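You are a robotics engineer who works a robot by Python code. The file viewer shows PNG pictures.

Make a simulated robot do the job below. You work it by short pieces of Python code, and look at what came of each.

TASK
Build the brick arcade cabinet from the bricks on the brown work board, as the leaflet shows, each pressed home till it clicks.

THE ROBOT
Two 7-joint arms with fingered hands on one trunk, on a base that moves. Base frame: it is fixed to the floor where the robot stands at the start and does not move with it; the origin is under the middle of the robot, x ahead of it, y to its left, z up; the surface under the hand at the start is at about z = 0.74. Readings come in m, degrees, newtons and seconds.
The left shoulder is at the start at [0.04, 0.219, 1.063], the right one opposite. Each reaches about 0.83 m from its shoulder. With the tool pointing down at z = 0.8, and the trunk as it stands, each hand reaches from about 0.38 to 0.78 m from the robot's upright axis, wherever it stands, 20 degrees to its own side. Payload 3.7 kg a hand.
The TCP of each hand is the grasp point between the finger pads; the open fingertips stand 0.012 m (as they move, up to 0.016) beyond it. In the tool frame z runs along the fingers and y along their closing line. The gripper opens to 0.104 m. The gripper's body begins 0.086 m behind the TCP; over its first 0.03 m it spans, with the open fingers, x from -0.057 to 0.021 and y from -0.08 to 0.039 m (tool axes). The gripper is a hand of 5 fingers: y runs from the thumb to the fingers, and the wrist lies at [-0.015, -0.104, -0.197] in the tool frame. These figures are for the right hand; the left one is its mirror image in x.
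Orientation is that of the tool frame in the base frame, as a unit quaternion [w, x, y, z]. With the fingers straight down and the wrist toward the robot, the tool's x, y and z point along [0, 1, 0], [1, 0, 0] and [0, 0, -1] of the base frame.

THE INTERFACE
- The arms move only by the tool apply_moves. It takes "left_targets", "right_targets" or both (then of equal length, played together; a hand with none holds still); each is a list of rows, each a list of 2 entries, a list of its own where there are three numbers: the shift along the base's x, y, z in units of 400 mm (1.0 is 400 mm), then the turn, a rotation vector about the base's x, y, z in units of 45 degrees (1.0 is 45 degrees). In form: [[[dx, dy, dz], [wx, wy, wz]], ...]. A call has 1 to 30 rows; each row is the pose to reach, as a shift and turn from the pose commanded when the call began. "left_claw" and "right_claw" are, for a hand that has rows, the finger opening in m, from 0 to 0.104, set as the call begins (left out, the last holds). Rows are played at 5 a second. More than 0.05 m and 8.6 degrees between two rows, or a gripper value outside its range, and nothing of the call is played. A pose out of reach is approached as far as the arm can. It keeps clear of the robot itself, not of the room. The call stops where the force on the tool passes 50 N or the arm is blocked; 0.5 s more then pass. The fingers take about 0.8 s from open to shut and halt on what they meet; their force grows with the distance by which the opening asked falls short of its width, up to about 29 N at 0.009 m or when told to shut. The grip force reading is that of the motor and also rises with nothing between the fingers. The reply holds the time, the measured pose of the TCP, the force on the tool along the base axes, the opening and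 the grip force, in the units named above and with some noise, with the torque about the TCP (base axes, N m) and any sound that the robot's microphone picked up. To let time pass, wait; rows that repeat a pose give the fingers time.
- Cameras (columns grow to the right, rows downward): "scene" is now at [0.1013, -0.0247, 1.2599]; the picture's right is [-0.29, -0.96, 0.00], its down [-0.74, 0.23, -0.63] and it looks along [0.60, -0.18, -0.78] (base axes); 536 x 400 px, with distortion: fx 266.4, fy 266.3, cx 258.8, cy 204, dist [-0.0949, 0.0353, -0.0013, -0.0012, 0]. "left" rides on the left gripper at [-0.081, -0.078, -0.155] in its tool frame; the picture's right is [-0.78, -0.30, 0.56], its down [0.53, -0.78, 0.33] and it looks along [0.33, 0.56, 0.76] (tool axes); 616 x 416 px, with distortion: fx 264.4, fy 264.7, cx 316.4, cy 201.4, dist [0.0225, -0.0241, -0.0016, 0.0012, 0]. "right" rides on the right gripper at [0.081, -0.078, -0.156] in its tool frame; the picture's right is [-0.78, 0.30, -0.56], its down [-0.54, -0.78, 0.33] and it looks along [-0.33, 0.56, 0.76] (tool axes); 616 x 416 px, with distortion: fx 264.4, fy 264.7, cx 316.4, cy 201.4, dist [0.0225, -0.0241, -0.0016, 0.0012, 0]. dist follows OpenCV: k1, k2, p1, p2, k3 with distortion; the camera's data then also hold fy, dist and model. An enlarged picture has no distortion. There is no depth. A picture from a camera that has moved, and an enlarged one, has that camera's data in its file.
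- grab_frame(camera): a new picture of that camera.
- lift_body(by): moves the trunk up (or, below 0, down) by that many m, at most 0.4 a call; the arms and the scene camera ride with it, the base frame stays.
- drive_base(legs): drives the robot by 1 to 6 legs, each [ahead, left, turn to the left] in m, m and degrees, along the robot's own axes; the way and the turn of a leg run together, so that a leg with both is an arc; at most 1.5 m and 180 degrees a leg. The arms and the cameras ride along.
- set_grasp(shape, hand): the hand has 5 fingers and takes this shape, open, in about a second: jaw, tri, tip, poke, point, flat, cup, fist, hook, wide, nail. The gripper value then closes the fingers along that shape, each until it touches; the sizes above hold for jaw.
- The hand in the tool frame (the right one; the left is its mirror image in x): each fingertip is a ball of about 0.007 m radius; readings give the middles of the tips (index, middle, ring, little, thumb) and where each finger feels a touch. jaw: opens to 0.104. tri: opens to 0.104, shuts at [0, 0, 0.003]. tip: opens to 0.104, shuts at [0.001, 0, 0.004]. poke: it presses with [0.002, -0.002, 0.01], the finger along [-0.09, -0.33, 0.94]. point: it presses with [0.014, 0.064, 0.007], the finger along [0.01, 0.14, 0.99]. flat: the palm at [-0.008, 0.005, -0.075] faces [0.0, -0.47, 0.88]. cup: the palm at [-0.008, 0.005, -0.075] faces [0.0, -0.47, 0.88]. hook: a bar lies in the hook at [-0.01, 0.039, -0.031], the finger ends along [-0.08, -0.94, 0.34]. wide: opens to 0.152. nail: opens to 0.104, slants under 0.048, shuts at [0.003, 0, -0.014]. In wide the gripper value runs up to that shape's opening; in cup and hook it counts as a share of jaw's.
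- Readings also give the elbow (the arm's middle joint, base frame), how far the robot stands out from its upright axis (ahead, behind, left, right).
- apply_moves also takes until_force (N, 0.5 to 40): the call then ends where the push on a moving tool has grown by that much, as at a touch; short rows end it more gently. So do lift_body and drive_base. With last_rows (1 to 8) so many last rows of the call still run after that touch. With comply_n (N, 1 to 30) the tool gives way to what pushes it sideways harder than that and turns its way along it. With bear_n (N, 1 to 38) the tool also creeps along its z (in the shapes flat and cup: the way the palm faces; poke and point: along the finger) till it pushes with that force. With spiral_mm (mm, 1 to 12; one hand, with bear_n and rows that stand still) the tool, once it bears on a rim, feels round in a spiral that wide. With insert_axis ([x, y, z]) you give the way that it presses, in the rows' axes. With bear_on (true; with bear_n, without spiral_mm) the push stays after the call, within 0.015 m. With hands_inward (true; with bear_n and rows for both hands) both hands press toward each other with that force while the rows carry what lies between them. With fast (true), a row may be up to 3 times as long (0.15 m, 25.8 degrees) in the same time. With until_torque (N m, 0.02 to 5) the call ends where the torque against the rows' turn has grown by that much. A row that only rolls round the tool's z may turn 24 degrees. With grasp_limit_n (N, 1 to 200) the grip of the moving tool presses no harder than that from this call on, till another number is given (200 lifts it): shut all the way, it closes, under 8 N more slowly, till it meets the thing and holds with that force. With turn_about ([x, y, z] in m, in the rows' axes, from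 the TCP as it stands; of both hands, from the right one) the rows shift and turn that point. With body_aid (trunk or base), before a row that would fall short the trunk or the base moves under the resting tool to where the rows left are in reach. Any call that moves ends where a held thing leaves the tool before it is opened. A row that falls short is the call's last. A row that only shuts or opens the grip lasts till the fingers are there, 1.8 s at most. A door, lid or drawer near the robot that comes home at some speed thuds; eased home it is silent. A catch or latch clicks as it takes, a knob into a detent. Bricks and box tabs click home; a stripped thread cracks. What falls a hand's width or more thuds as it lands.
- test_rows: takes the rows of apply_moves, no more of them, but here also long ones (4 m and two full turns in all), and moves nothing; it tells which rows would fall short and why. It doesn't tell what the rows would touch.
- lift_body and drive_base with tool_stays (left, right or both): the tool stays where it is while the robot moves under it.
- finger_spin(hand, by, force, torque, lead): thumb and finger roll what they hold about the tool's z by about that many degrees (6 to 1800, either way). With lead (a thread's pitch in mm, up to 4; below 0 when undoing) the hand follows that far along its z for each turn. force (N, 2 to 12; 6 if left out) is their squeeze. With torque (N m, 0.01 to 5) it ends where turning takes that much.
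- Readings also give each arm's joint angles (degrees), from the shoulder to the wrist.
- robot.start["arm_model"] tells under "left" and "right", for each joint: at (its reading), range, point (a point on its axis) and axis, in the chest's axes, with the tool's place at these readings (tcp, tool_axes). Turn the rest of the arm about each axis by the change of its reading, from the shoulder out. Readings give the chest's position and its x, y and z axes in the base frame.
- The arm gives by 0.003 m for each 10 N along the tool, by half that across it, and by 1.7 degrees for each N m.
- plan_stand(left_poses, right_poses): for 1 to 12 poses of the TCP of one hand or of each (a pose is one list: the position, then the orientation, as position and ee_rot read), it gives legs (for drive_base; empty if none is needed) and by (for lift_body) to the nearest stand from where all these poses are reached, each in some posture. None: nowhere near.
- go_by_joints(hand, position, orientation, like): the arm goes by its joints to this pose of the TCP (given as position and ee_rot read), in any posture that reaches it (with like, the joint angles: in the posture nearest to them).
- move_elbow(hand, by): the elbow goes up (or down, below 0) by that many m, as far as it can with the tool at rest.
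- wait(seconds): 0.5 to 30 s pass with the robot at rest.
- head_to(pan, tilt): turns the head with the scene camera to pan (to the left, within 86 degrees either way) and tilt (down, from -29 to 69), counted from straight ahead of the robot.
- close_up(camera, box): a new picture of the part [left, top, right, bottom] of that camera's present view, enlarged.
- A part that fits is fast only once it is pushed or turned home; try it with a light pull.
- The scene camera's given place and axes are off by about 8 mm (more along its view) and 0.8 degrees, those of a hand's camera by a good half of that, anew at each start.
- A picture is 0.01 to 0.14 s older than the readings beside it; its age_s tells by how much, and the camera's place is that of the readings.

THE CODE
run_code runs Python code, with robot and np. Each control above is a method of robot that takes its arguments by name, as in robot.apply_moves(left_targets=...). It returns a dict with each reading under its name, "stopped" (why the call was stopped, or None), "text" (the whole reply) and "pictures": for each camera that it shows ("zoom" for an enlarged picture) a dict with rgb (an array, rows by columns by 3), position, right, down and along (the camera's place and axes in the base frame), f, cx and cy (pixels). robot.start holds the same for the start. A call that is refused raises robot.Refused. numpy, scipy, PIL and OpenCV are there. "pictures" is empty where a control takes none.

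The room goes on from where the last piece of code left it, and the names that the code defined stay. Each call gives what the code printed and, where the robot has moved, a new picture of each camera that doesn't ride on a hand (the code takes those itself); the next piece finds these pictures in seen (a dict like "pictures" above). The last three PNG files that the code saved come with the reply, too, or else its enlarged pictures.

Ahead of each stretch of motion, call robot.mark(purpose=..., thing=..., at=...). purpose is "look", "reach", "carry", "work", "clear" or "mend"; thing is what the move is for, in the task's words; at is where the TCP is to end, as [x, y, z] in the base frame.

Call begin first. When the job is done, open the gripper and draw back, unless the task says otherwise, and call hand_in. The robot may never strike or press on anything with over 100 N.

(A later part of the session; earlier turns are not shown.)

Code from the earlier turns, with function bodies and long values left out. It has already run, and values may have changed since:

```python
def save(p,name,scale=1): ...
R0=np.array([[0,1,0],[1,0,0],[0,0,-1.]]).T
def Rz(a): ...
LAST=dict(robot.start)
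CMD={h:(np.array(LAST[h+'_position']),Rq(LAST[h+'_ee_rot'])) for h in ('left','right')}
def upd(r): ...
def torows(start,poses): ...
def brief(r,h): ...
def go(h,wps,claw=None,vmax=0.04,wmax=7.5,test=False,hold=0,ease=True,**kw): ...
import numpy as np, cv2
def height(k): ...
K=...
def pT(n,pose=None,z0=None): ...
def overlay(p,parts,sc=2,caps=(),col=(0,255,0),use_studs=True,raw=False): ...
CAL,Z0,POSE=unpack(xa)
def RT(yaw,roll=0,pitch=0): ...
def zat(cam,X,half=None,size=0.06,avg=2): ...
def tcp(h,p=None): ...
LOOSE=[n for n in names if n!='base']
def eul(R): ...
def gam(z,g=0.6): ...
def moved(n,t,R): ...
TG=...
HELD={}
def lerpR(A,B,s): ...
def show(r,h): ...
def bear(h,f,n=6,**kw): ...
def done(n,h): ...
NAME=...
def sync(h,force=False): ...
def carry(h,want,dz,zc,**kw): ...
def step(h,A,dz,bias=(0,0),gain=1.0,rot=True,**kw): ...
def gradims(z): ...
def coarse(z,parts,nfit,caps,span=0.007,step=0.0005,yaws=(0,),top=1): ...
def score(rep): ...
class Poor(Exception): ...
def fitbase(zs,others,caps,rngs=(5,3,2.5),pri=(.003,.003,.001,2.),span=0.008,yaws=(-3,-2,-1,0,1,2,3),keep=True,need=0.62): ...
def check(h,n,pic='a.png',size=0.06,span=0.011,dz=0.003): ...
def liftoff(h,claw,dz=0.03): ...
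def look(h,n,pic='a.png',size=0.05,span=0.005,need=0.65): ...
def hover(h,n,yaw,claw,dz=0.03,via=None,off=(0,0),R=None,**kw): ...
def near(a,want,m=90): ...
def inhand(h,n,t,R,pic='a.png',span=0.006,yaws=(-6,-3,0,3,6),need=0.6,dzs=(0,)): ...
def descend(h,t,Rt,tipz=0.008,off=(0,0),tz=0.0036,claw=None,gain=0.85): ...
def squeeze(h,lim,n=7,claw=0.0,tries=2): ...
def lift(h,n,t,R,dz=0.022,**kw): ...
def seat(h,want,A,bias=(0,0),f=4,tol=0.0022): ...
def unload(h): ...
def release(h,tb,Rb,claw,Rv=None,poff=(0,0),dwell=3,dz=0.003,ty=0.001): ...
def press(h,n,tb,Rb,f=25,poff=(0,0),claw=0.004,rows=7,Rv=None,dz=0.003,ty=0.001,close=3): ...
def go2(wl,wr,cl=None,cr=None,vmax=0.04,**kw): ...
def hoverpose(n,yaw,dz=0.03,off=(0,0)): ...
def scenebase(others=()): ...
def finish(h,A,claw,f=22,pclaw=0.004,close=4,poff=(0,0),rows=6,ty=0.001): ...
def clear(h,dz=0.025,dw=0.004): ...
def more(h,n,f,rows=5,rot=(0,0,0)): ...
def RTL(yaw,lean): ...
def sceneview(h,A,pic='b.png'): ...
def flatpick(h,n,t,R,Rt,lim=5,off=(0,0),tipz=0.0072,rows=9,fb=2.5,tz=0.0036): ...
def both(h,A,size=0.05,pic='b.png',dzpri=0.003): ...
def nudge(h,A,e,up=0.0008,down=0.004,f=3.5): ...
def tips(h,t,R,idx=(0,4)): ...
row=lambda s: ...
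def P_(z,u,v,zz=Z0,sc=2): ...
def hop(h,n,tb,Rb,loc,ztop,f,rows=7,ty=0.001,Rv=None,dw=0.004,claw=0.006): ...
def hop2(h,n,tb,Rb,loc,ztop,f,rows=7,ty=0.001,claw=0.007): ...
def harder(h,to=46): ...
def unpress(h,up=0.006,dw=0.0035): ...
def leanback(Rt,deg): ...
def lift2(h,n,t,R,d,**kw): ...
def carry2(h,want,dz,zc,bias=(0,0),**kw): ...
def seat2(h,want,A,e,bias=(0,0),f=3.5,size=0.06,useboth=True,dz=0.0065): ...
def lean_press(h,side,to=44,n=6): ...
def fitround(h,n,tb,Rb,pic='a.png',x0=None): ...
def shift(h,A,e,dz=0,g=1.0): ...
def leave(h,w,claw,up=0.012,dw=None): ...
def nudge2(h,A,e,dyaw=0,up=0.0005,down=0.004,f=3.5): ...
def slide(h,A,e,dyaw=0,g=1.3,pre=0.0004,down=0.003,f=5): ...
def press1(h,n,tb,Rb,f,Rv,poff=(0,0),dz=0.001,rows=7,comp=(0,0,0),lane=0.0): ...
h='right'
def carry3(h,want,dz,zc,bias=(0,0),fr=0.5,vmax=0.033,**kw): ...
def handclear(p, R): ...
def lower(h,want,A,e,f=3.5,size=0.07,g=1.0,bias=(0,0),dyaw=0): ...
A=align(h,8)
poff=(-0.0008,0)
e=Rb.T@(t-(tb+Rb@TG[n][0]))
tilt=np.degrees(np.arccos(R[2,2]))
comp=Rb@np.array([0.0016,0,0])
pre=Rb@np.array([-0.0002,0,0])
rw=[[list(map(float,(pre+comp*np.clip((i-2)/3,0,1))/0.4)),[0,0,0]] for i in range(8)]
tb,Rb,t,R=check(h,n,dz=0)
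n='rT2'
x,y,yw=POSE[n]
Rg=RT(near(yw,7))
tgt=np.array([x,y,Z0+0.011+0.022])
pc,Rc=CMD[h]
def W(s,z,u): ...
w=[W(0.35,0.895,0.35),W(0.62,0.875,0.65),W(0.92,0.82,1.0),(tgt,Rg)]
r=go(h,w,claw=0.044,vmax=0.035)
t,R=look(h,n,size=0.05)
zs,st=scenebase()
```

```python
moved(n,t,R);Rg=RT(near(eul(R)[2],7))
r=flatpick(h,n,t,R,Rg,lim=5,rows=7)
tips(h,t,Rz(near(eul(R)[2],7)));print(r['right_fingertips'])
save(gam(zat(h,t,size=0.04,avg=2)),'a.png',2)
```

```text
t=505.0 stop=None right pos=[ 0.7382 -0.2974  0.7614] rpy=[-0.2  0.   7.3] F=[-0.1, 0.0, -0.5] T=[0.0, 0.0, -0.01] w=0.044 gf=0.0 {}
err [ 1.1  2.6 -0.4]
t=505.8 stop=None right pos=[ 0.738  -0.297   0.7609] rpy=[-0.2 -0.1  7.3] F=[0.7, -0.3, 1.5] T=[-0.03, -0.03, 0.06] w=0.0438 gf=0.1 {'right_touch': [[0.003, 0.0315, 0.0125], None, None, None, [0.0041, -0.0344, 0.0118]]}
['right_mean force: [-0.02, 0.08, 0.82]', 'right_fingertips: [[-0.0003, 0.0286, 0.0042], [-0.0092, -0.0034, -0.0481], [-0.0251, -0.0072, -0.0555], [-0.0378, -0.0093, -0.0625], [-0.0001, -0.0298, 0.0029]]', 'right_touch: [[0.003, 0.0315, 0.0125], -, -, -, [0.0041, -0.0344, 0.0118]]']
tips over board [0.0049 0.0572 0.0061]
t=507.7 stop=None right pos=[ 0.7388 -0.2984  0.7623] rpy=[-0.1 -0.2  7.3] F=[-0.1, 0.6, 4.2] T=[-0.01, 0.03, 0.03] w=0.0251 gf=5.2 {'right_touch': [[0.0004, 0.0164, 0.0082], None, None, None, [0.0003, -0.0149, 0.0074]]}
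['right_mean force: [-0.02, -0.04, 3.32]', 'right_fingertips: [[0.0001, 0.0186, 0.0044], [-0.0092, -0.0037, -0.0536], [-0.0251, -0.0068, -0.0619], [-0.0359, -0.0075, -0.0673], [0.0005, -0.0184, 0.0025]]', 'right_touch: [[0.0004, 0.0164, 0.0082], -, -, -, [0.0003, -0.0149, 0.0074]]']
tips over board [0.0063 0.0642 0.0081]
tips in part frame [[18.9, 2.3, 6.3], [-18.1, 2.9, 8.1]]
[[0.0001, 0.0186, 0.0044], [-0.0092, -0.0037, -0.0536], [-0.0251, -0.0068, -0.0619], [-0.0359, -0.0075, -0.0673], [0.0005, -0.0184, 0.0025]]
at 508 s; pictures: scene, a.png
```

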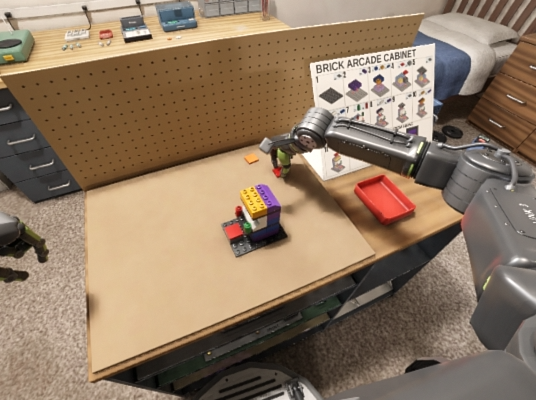

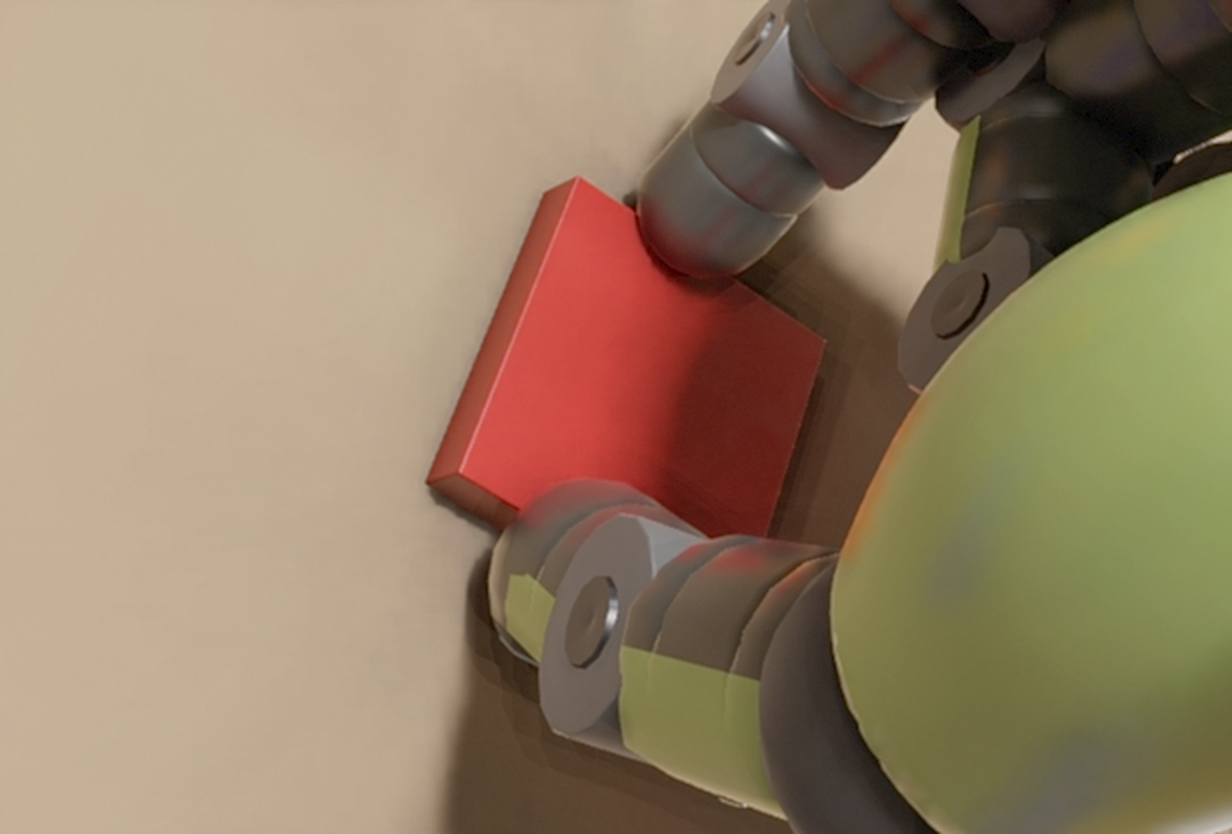

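```python
t,R=lift(h,n,t,R,dz=0.02)
```

```text
t=508.9 stop=stopped in row 4 (right hand): the held thing left the tool; the commanded pose is now the measured one right pos=[ 0.7373 -0.2975  0.7716] rpy=[-0.1 -0.2  7.3] F=[1.0, -0.6, -0.4] T=[-0.02, 0.0, -0.01] w=0.0057 gf=0.0 {}
['right_fingertips: [[0.001, 0.0111, 0.0037], [-0.0084, -0.0032, -0.0471], [-0.0248, -0.007, -0.0555], [-0.0365, -0.0082, -0.0622], [0.0, -0.0122, 0.0027]]', 'stopped in row 4 (right hand): the held thing left the tool; the commanded pose is now the measured one']
score 0.83
in hand rT2 [ 0.1 -0.8 13.9] [ -1.02  -1.   -90.25]
at 509 s; pictures: scene, a.png
```

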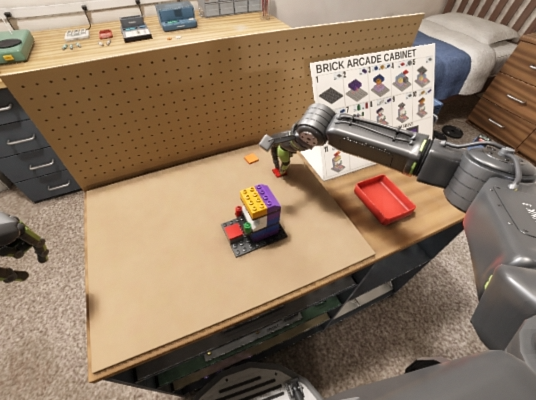

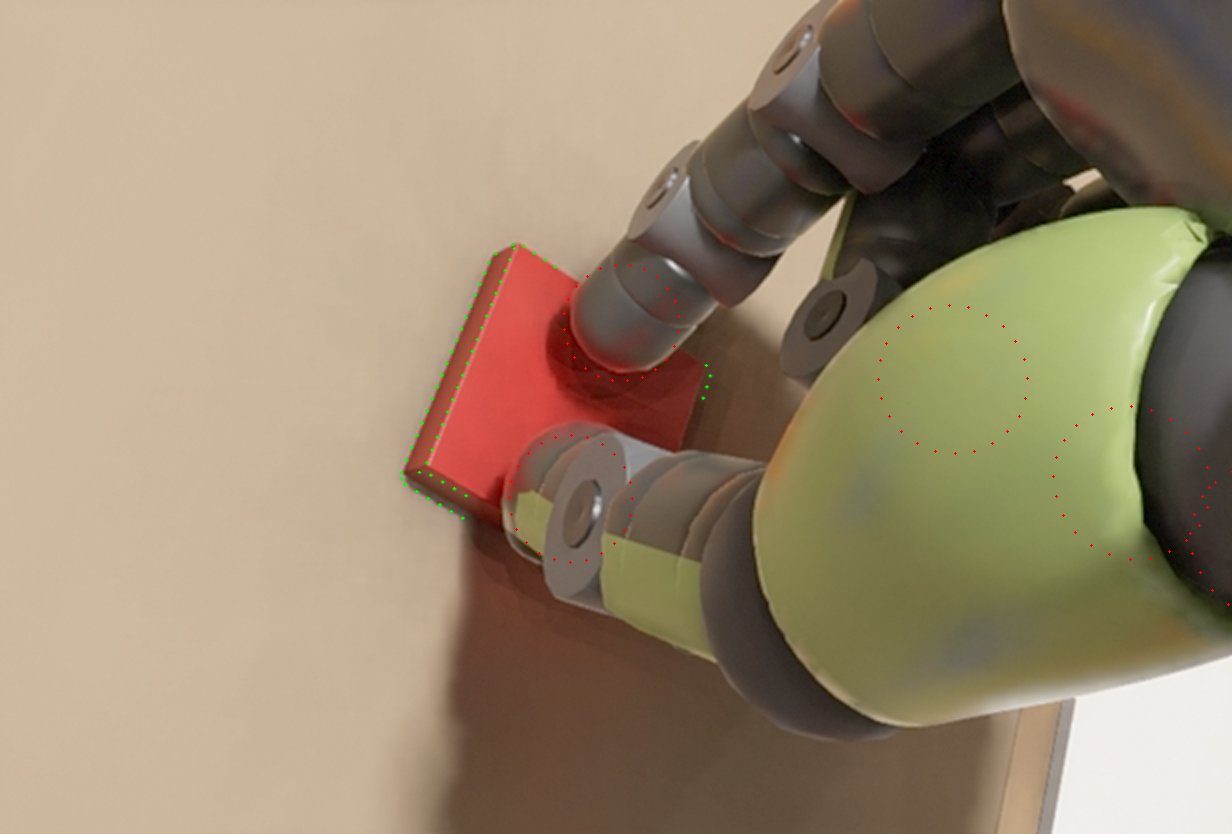

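```python
HELD.pop(h,None)
if n not in LOOSE: LOOSE.append(n)
sync(h,True);t,R=look(h,n,size=0.04,need=0.5);moved(n,t,R);print(t,eul(R))
Rg=RT(near(eul(R)[2],7));p,Rm=tcp(h)
robot.mark(purpose='mend',thing=NAME[n],at=[float(t[0]),float(t[1]),float(Z0+0.011)])
tg=np.r_[t[:2],p[2]+0.001]+Rg[:,1]*0.0005
r=go(h,[(tg,Rg)],claw=0.042,ease=False,hold=2,grasp_limit_n=200)
t,R=look(h,n,size=0.04);tips(h,t,Rz(near(eul(R)[2],7)))
```

```text
rT2 seen off [ 1.89 -0.07 -0.01 -0.25] score 0.87
[ 0.74020697 -0.30128249  0.75132941] [  0.     0.   -82.73]
t=509.8 stop=None right pos=[ 0.7401 -0.2982  0.7732] rpy=[-0.1 -0.2  7.3] F=[0.1, -0.3, 0.2] T=[0.02, -0.01, 0.01] w=0.0407 gf=0.0 {}
rT2 seen off [ 0.53 -0.37  0.18  0.2 ] score 0.89
tips in part frame [[29.8, 0.9, 17.1], [-26.6, 1.2, 18.7]]
at 510 s; pictures: scene, a.png
```

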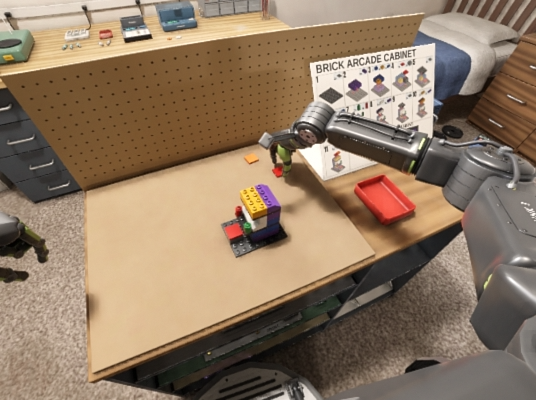

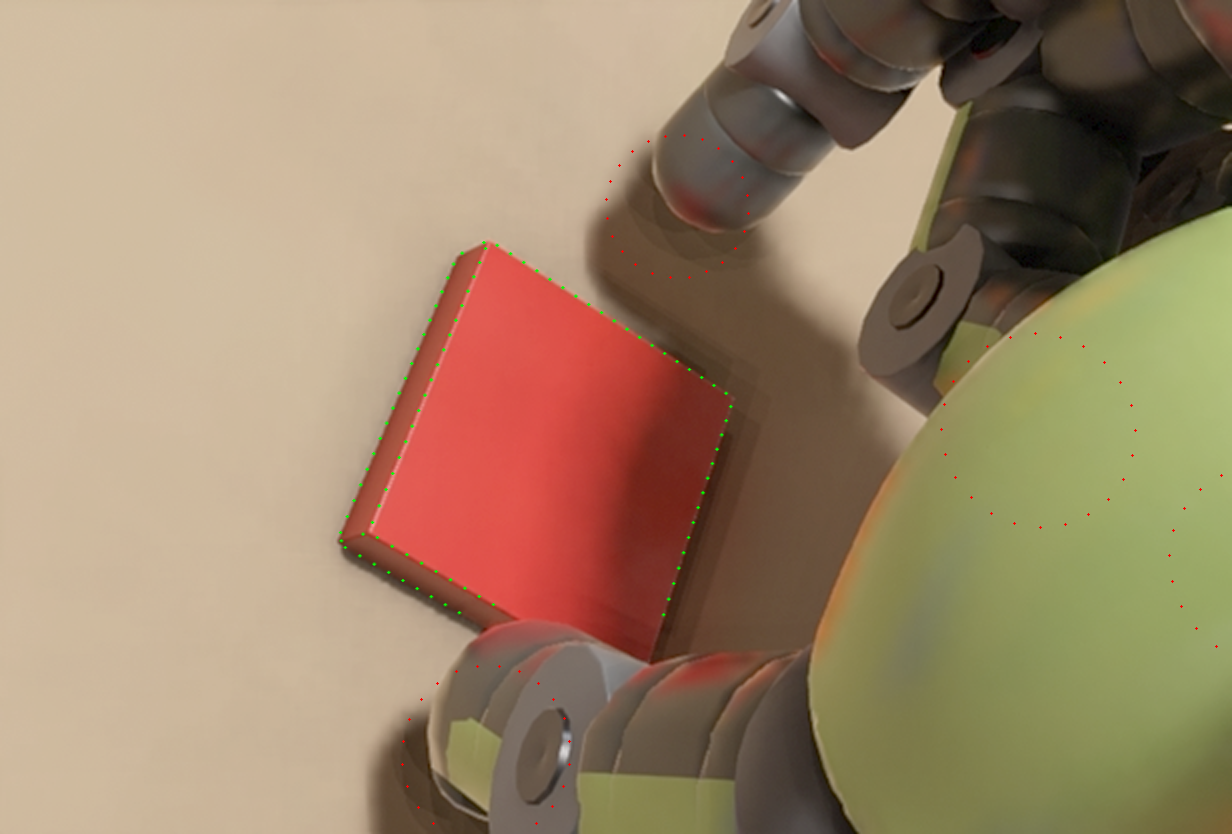

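```python
moved(n,t,R);Rg=RT(near(eul(R)[2],7))
r=flatpick(h,n,t,R,Rg,lim=5,rows=12,fb=2.5)
tips(h,t,Rz(near(eul(R)[2],7)));print(r['right_fingertips'])
save(gam(zat(h,t,size=0.04,avg=2)),'a.png',2)
save(gam(zat('scene',t,size=0.04,avg=3)),'b.png',2)
```

```text
t=510.7 stop=None right pos=[ 0.7398 -0.3005  0.7608] rpy=[-0.1  0.1  7.3] F=[0.5, -0.3, -0.1] T=[-0.01, -0.01, 0.01] w=0.0408 gf=0.1 {}
err [ 0.2  1.3 -1.5]
t=511.4 stop=None right pos=[ 0.7402 -0.3009  0.7603] rpy=[-0.1 -0.1  7.3] F=[-0.6, 0.1, 2.9] T=[-0.02, 0.1, 0.06] w=0.0409 gf=0.0 {'right_touch': [None, None, None, None, [0.0036, -0.0336, 0.0127]]}
['right_mean force: [-0.08, -0.01, 1.0]', 'right_fingertips: [[-0.0003, 0.0283, 0.0044], [-0.0084, -0.0032, -0.0471], [-0.0248, -0.007, -0.0555], [-0.0365, -0.0082, -0.0622], [-0.0008, -0.0295, 0.0027]]', 'right_touch: [-, -, -, -, [0.0036, -0.0336, 0.0127]]']
tips over board [0.0044 0.0559 0.006 ]
t=514.0 stop=None right pos=[ 0.7398 -0.301   0.7613] rpy=[-0.1 -0.1  7.2] F=[1.0, 0.3, 3.3] T=[-0.01, -0.02, 0.04] w=0.0288 gf=4.6 {'right_touch': [[-0.0004, 0.0164, 0.0069], None, None, None, [0.0001, -0.015, 0.0067]]}
['right_mean force: [0.14, 0.1, 3.0]', 'right_fingertips: [[-0.0005, 0.0197, 0.0033], [-0.009, -0.0031, -0.0567], [-0.0253, -0.0049, -0.0642], [-0.0371, -0.007, -0.0687], [0.0001, -0.0189, 0.0018]]', 'right_touch: [[-0.0004, 0.0164, 0.0069], -, -, -, [0.0001, -0.015, 0.0067]]']
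tips over board [0.0079 0.0678 0.0093]
tips in part frame [[19.1, -0.3, 7.9], [-19.5, 0.4, 9.3]]
[[-0.0005, 0.0197, 0.0033], [-0.009, -0.0031, -0.0567], [-0.0253, -0.0049, -0.0642], [-0.0371, -0.007, -0.0687], [0.0001, -0.0189, 0.0018]]
at 514 s; pictures: scene, a.png, b.png
```

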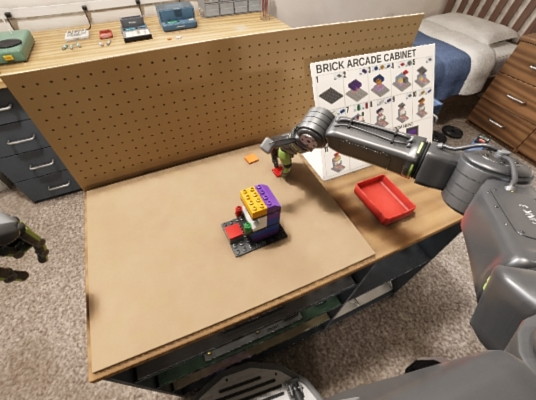

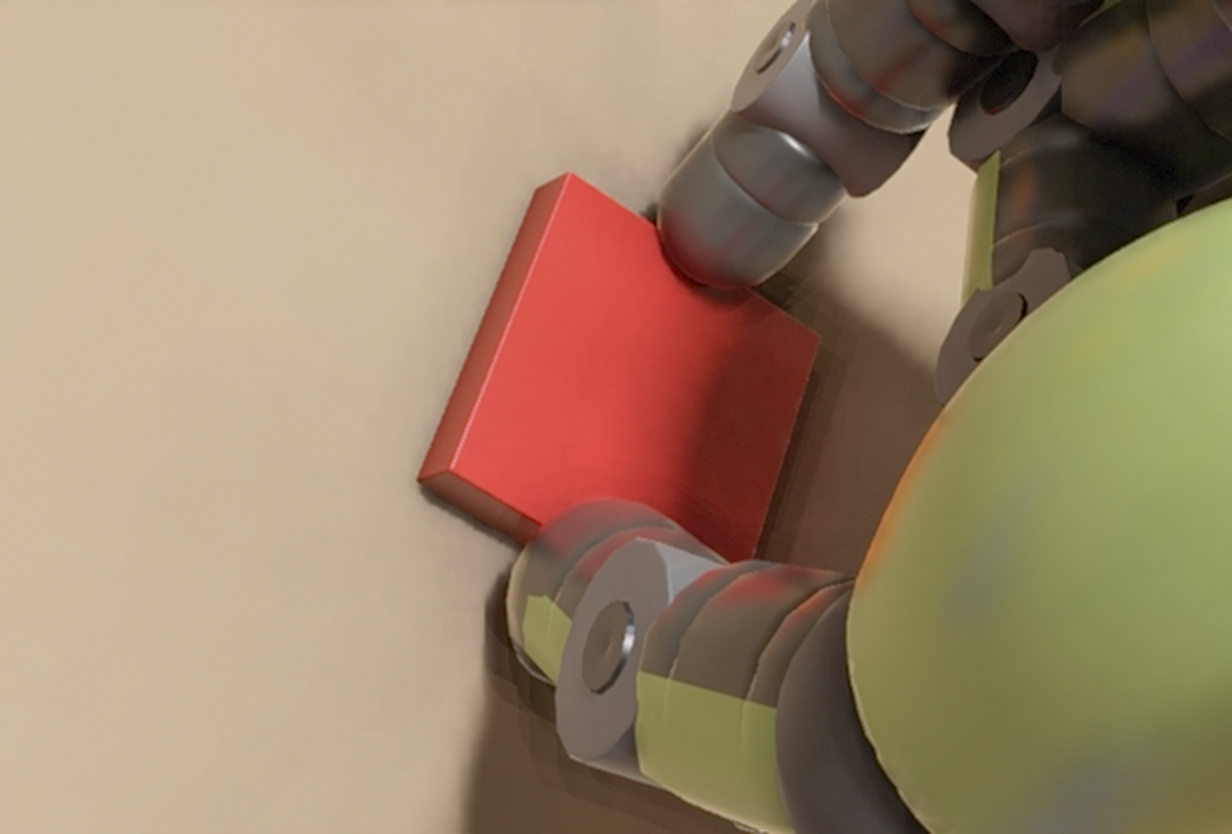

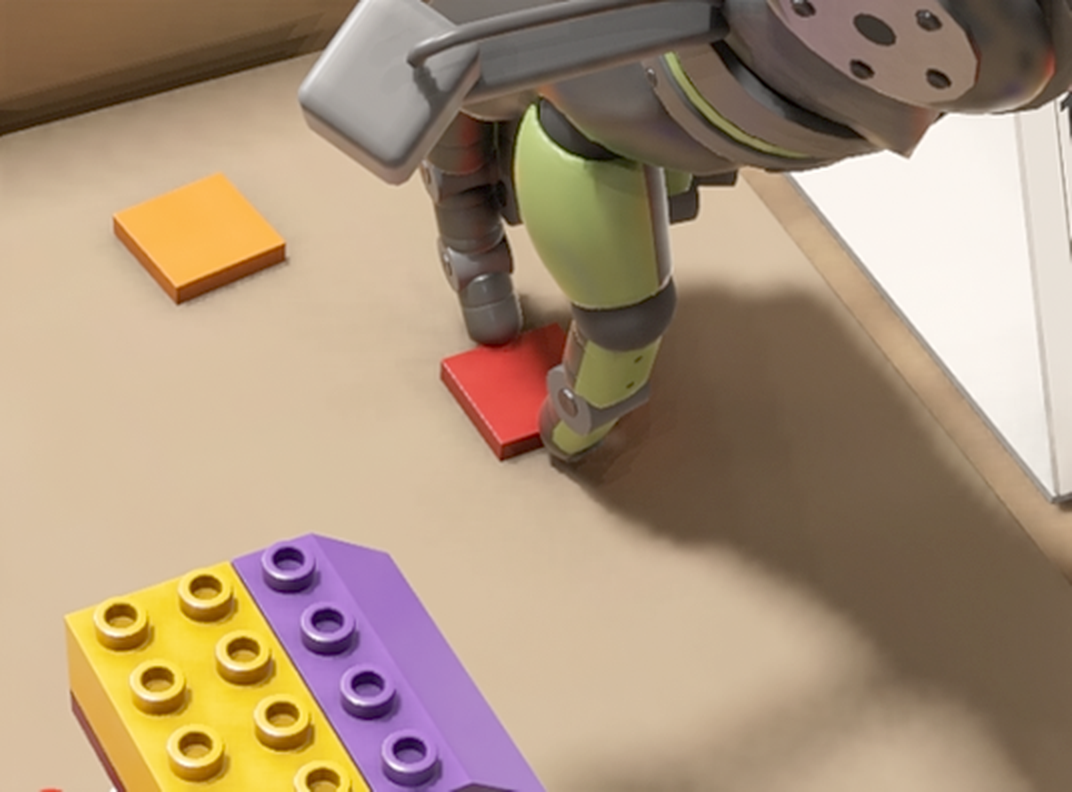

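```python
r=bear(h,1.0,7);sync(h);p,Rm=tcp(h);CMD[h]=(np.r_[CMD[h][0][:2],p[2]-0.0005*r[h+'_force'][2]],CMD[h][1])
tips(h,t,Rz(near(eul(R)[2],7)))
save(gam(zat(h,t,size=0.04,avg=2)),'a.png',2)
save(gam(zat('scene',t,size=0.04,avg=3)),'b.png',2)
```

```text
t=515.7 stop=None right pos=[ 0.7403 -0.3002  0.7647] rpy=[-0.1  0.1  7.2] F=[0.4, 0.2, 3.8] T=[-0.03, 0.04, 0.01] w=0.0243 gf=5.3 {'right_touch': [[-0.0046, 0.0155, 0.0096], None, None, None, [-0.0003, -0.0146, 0.0094]]}
['right_mean force: [0.19, -0.2, 2.71]', 'right_fingertips: [[-0.0008, 0.016, 0.0024], [-0.009, -0.0031, -0.0567], [-0.0253, -0.0049, -0.0642], [-0.0373, -0.0065, -0.0685], [-0.0008, -0.0144, 0.0019]]', 'right_touch: [[-0.0046, 0.0155, 0.0096], -, -, -, [-0.0003, -0.0146, 0.0094]]']
tips in part frame [[16.9, -0.1, 10.9], [-13.5, -0.0, 11.3]]
at 516 s; pictures: scene, a.png, b.png
```

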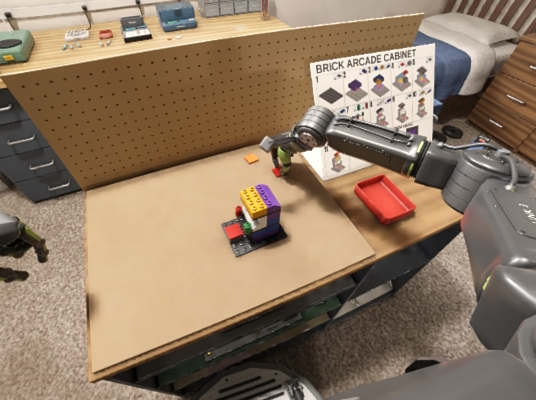

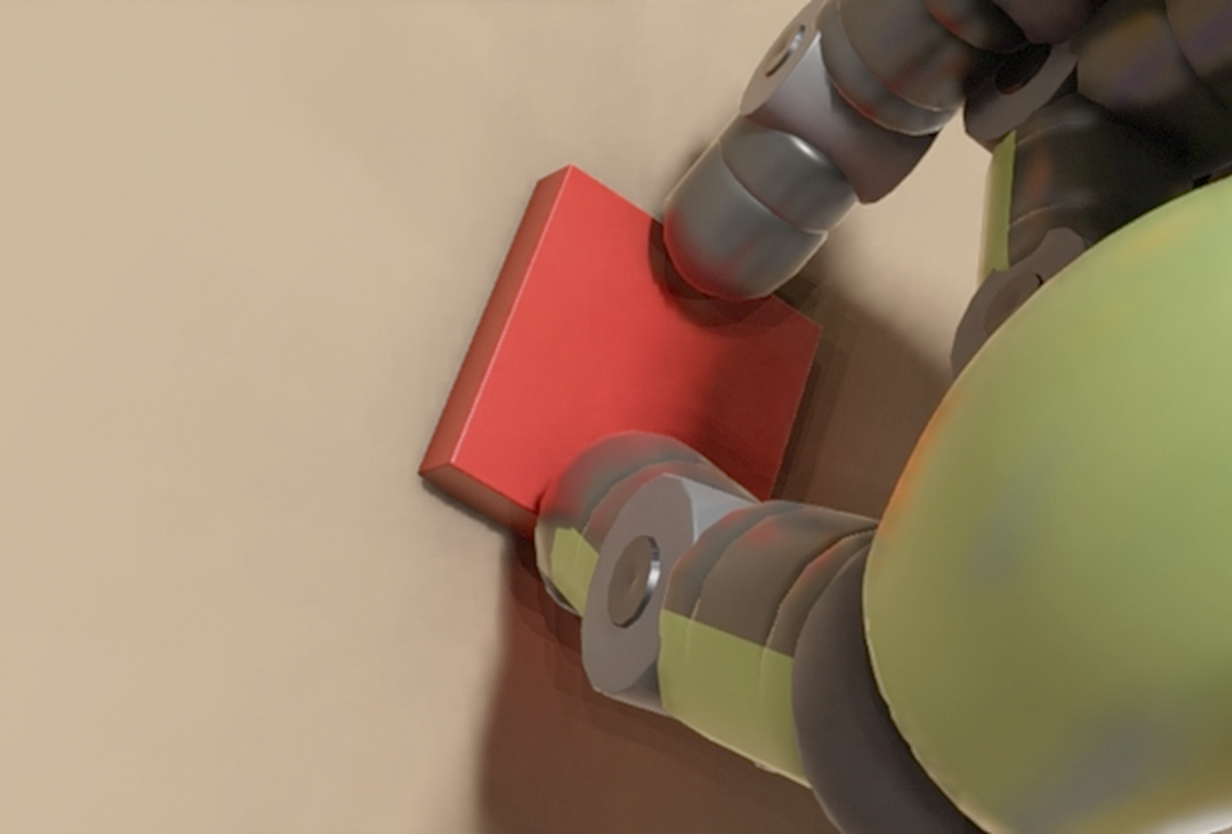

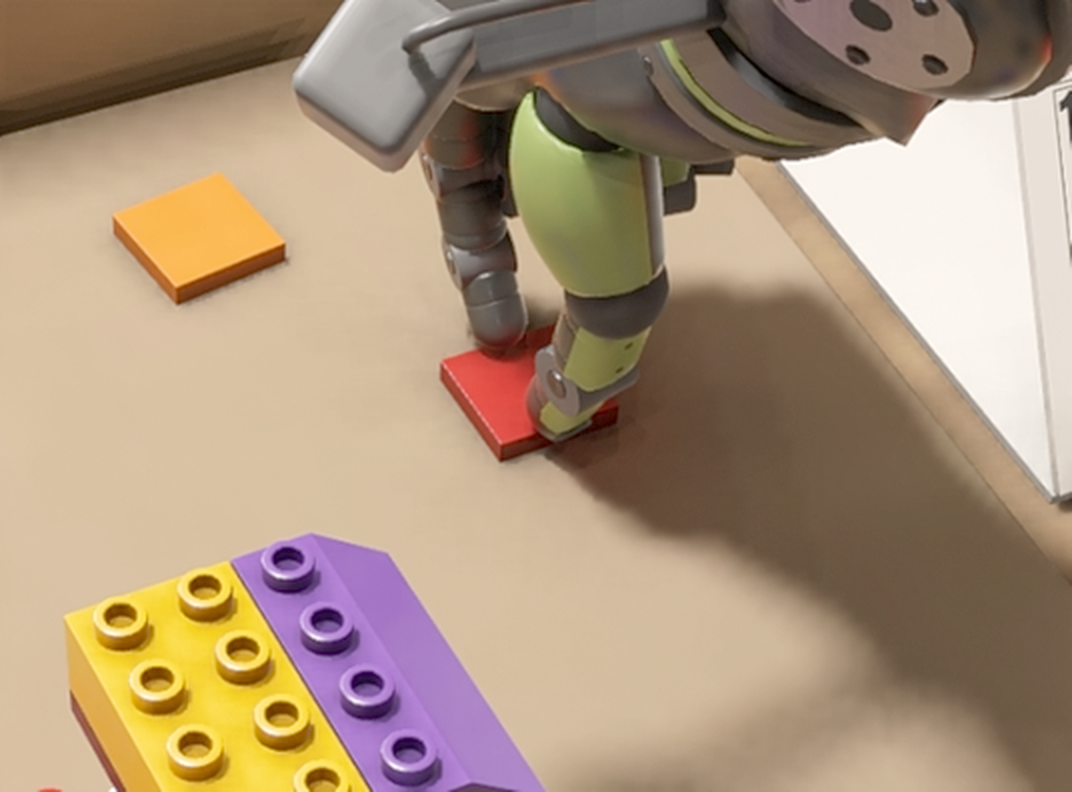

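```python
sync(h);p0,R0_=tcp(h);F=np.array(LAST[h+'_fingertips']);ti=R0_.T@(np.r_[t[:2],0.7492]-p0);Ri=R0_.T@R
robot.mark(purpose='carry',thing=NAME[n],at=[float(a) for a in (pT('base')[0]+pT('base')[1]@TG[n][0]+[0,0,0.012])])
pc,Rc=CMD[h];poses=[(pc+[0,0,z],Rc) for z in (0.001,0.002,0.0035,0.006,0.011,0.018)]
r=upd(robot.apply_moves(right_targets=torows(CMD[h],poses)));brief(r,h);show(r,h)
if r['stopped']: sync(h,True)
else: CMD[h]=poses[-1];sync(h)
p,Rm=tcp(h)
save(gam(zat(h,p+Rm@ti,size=0.04,avg=2)),'a.png',2)
save(gam(zat('scene',p+Rm@ti,size=0.04,avg=3)),'b.png',2)
```

```text
t=517.0 stop=stopped in row 5 (right hand): the held thing left the tool; the commanded pose is now the measured one right pos=[ 0.7399 -0.3011  0.7693] rpy=[-0.1  0.1  7.2] F=[-0.6, 0.0, -0.6] T=[0.01, 0.04, -0.01] w=0.0113 gf=0.1 {}
['right_fingertips: [[0.0008, 0.0131, 0.0045], [-0.0085, -0.0024, -0.0482], [-0.0248, -0.0062, -0.0553], [-0.0358, -0.0071, -0.0623], [0.0006, -0.0113, 0.0026]]', 'stopped in row 5 (right hand): the held thing left the tool; the commanded pose is now the measured one']
at 517 s; pictures: scene, a.png, b.png
```

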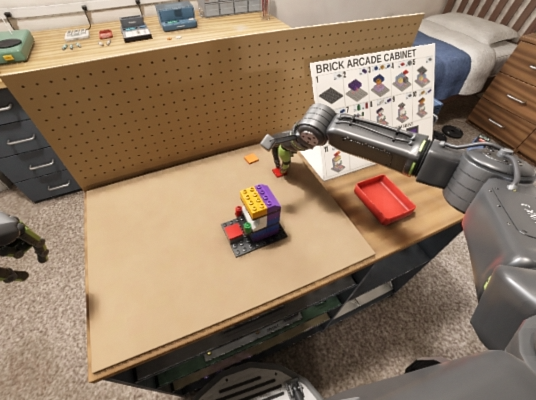

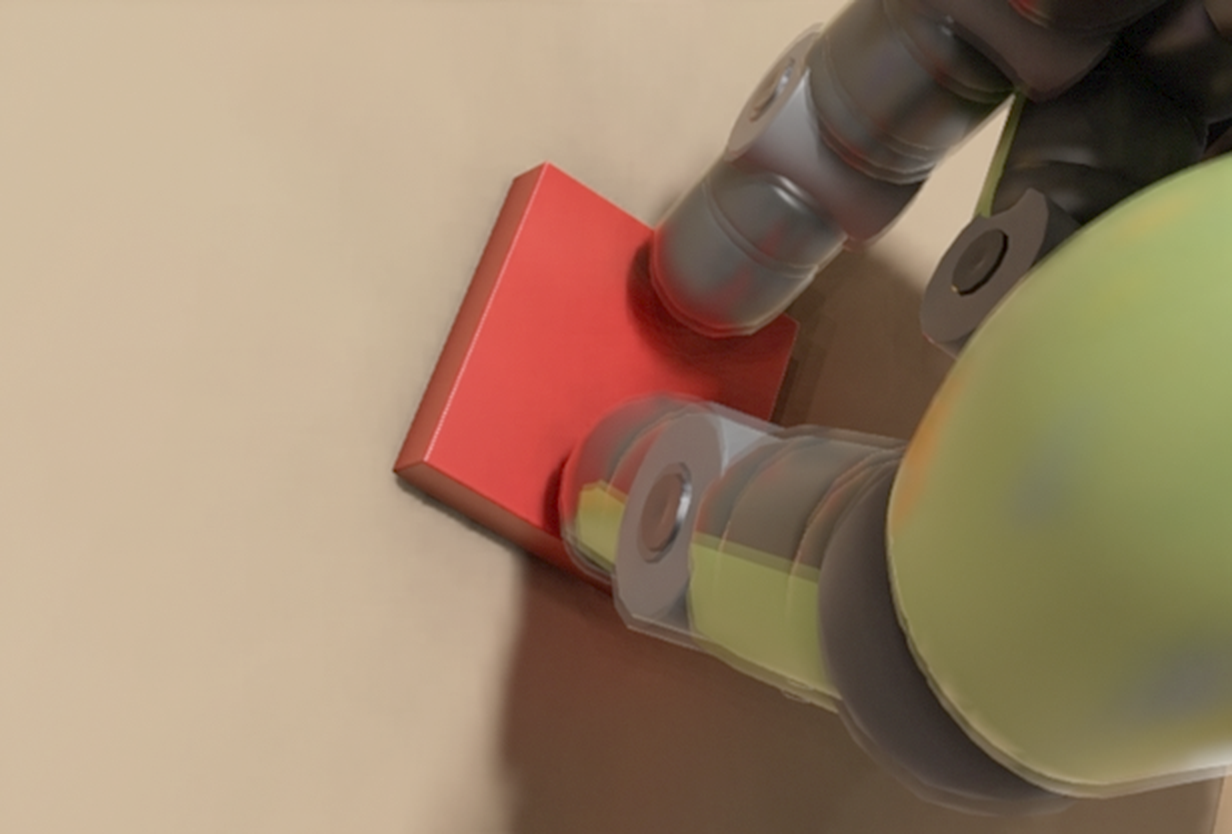

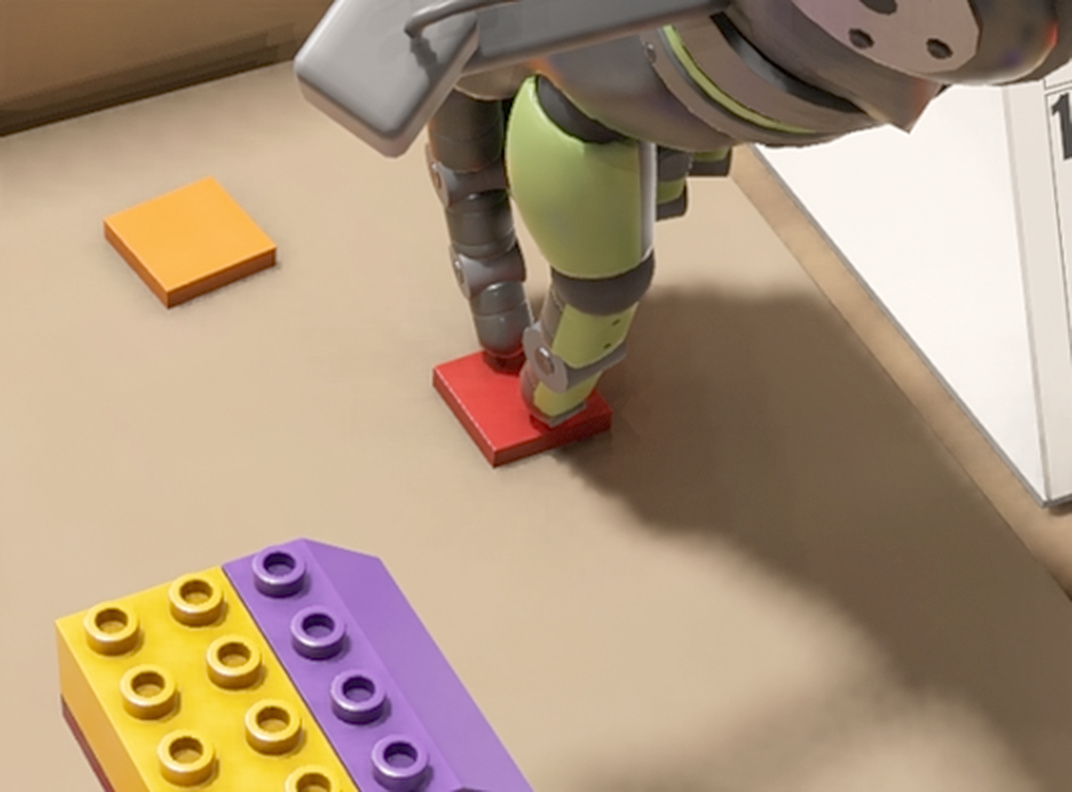

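```python
sync(h,True);t,R=look(h,n,size=0.04,need=0.5);moved(n,t,R)
robot.mark(purpose='mend',thing=NAME[n],at=[float(t[0]),float(t[1]),float(Z0+0.0)])
Rg=RT(near(eul(R)[2],7));pc,Rc=CMD[h]
r=go(h,[(np.r_[t[:2],0.777]-Rg[:,0]*0.002,Rg)],ease=False,claw=0.02,grasp_limit_n=200)
r=upd(robot.set_grasp(shape='nail',hand='right'));brief(r,h);print(r['right_fingertips'])
r=go(h,[(CMD[h][0],Rg)],claw=0.044,ease=False,hold=3);print(r['right_fingertips'])
sync(h);t,R=look(h,n,size=0.05);tips(h,t,Rz(near(eul(R)[2],7)))
save(gam(zat('scene',t+[0,0,0.02],size=0.05,avg=3)),'b.png',2)
```

```text
rT2 seen off [-0.68  1.07 -0.03  0.27] score 0.88
t=517.9 stop=None right pos=[ 0.7411 -0.3026  0.7751] rpy=[-0.2  0.   7.9] F=[-0.2, 0.2, 0.2] T=[0.05, 0.01, 0.03] w=0.017 gf=0.1 {}
t=518.8 stop=None right pos=[ 0.7412 -0.3001  0.7757] rpy=[-0.2  0.   7.9] F=[-0.7, -0.2, -0.1] T=[0.0, -0.02, -0.02] w=0.0971 gf=0.0 {}
[[0.0006, 0.0581, 0.0031], [-0.009, -0.0032, -0.0469], [-0.0248, -0.0062, -0.0553], [-0.0358, -0.0071, -0.0623], [-0.0004, -0.0594, 0.0022]]
t=520.6 stop=None right pos=[ 0.7413 -0.3002  0.7757] rpy=[-0.2  0.   7.9] F=[0.0, 0.0, 0.8] T=[0.01, -0.02, 0.01] w=0.0442 gf=0.0 {}
[[0.0016, 0.0289, -0.0137], [-0.009, -0.0032, -0.0469], [-0.0248, -0.0062, -0.0553], [-0.0358, -0.0071, -0.0623], [0.0009, -0.0307, -0.0152]]
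rT2 seen off [-0.25 -0.01  0.09  0.07] score 0.99
tips in part frame [[30.0, 0.4, 37.8], [-29.6, -0.3, 39.3]]
at 521 s; pictures: scene, a.png, b.png
```

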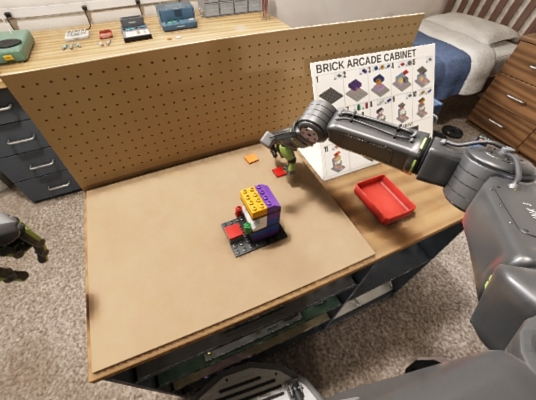

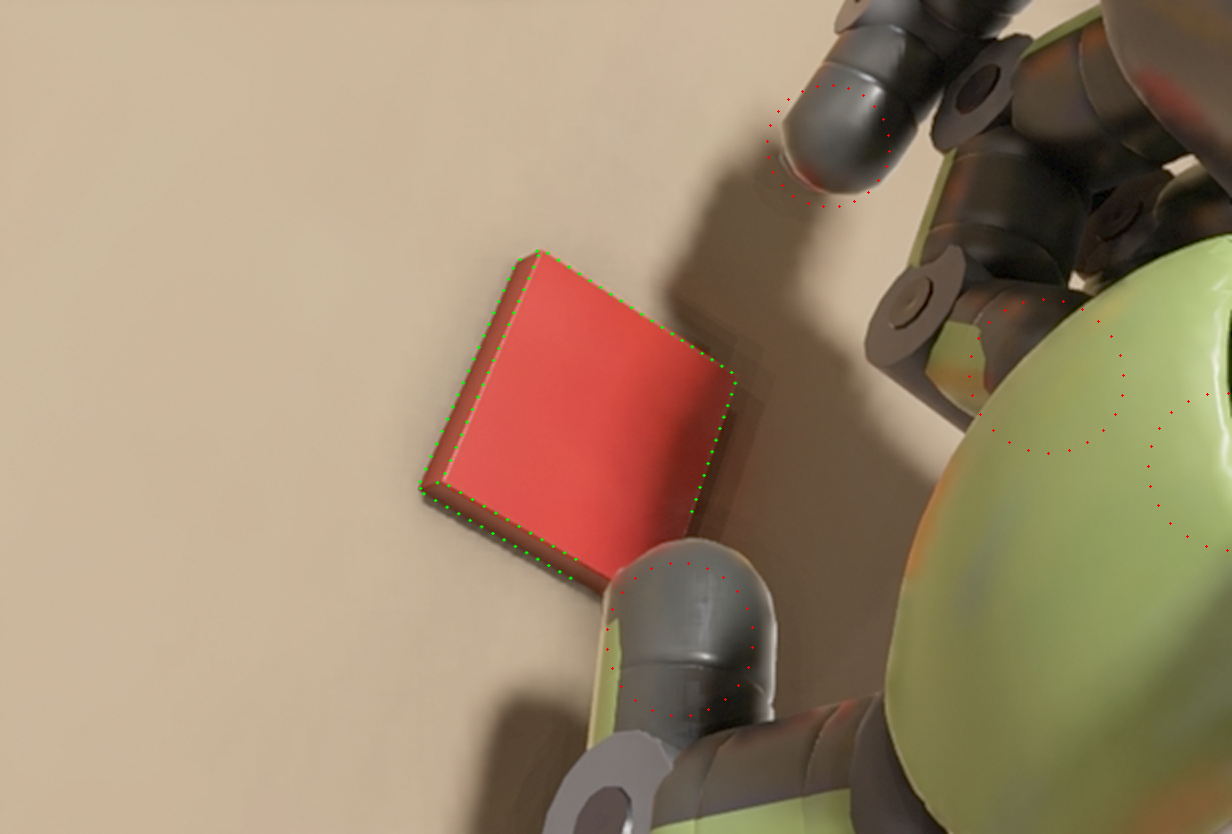

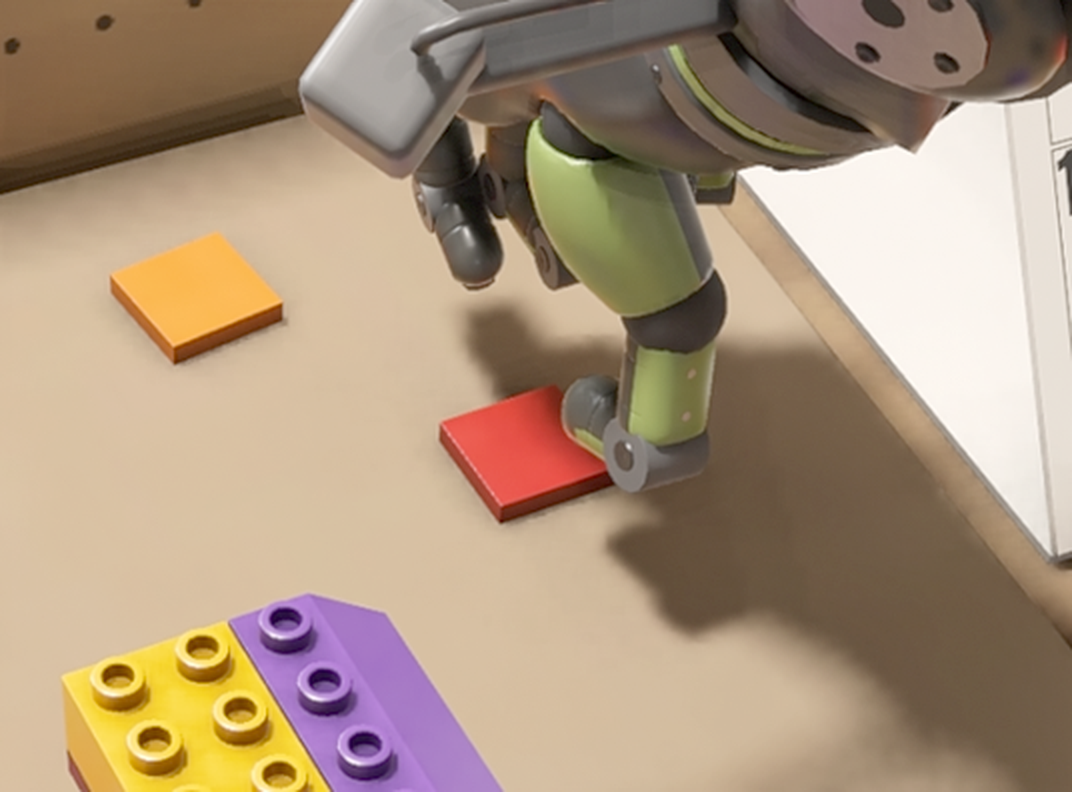

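```python
moved(n,t,R);Rg=RT(near(eul(R)[2],7))
robot.mark(purpose='reach',thing=NAME[n],at=[float(t[0]),float(t[1]),0.744])
r=descend(h,t,Rg,tipz=0.009,off=(-0.0012,0.0007),tz=-0.0142);tips(h,t,Rg@R0.T)
r=bear(h,3,3);tips(h,t,Rg@R0.T)
r=bear(h,3,7,grasp_limit_n=5,right_claw=0.0);tips(h,t,Rg@R0.T)
CMD[h]=(np.r_[CMD[h][0][:2],tcp(h)[0][2]-0.0005*r[h+'_force'][2]],CMD[h][1])
save(gam(zat(h,t,size=0.04,avg=2)),'a.png',2)
save(gam(zat('scene',t,size=0.04,avg=3)),'b.png',2)
```

```text
t=521.8 stop=None right pos=[ 0.7414 -0.2999  0.7468] rpy=[-0.2  0.   7.9] F=[-0.5, -0.4, -0.2] T=[0.0, 0.0, -0.02] w=0.0442 gf=0.0 {}
err [ 0.4 -0.1  0.7]
tips in part frame [[30.0, 0.3, 9.2], [-29.6, -0.4, 10.8]]
t=522.8 stop=None right pos=[ 0.7415 -0.3007  0.7443] rpy=[-0.2  0.   7.9] F=[0.1, 0.2, -0.4] T=[0.03, -0.01, 0.01] w=0.0442 gf=0.0 {}
['right_mean force: [-0.1, 0.1, -0.1]', 'right_fingertips: [[0.0016, 0.0289, -0.0137], [-0.009, -0.0032, -0.0469], [-0.0248, -0.0062, -0.0553], [-0.0358, -0.0071, -0.0623], [0.0009, -0.0307, -0.0152]]']
tips in part frame [[31.4, 1.7, 5.9], [-28.2, 0.9, 7.4]]
t=525.5 stop=None right pos=[ 0.7419 -0.3006  0.7434] rpy=[-0.2  0.   7.9] F=[0.7, -0.8, 1.6] T=[0.03, 0.02, 0.02] w=0.0268 gf=5.7 {'right_touch': [[0.0006, 0.0143, -0.0087], None, None, None, [0.0005, -0.0175, -0.0088]]}
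['right_mean force: [-0.53, -1.0, 2.96]', 'right_fingertips: [[0.003, 0.0198, -0.0145], [-0.008, -0.0038, -0.0571], [-0.0241, -0.0062, -0.0631], [-0.037, -0.0062, -0.0695], [0.0028, -0.0218, -0.0147]]', 'right_touch: [[0.0006, 0.0143, -0.0087], -, -, -, [0.0005, -0.0175, -0.0088]]']
tips in part frame [[22.1, 2.5, 6.5], [-19.5, 2.3, 6.7]]
at 526 s; pictures: scene, a.png, b.png
```

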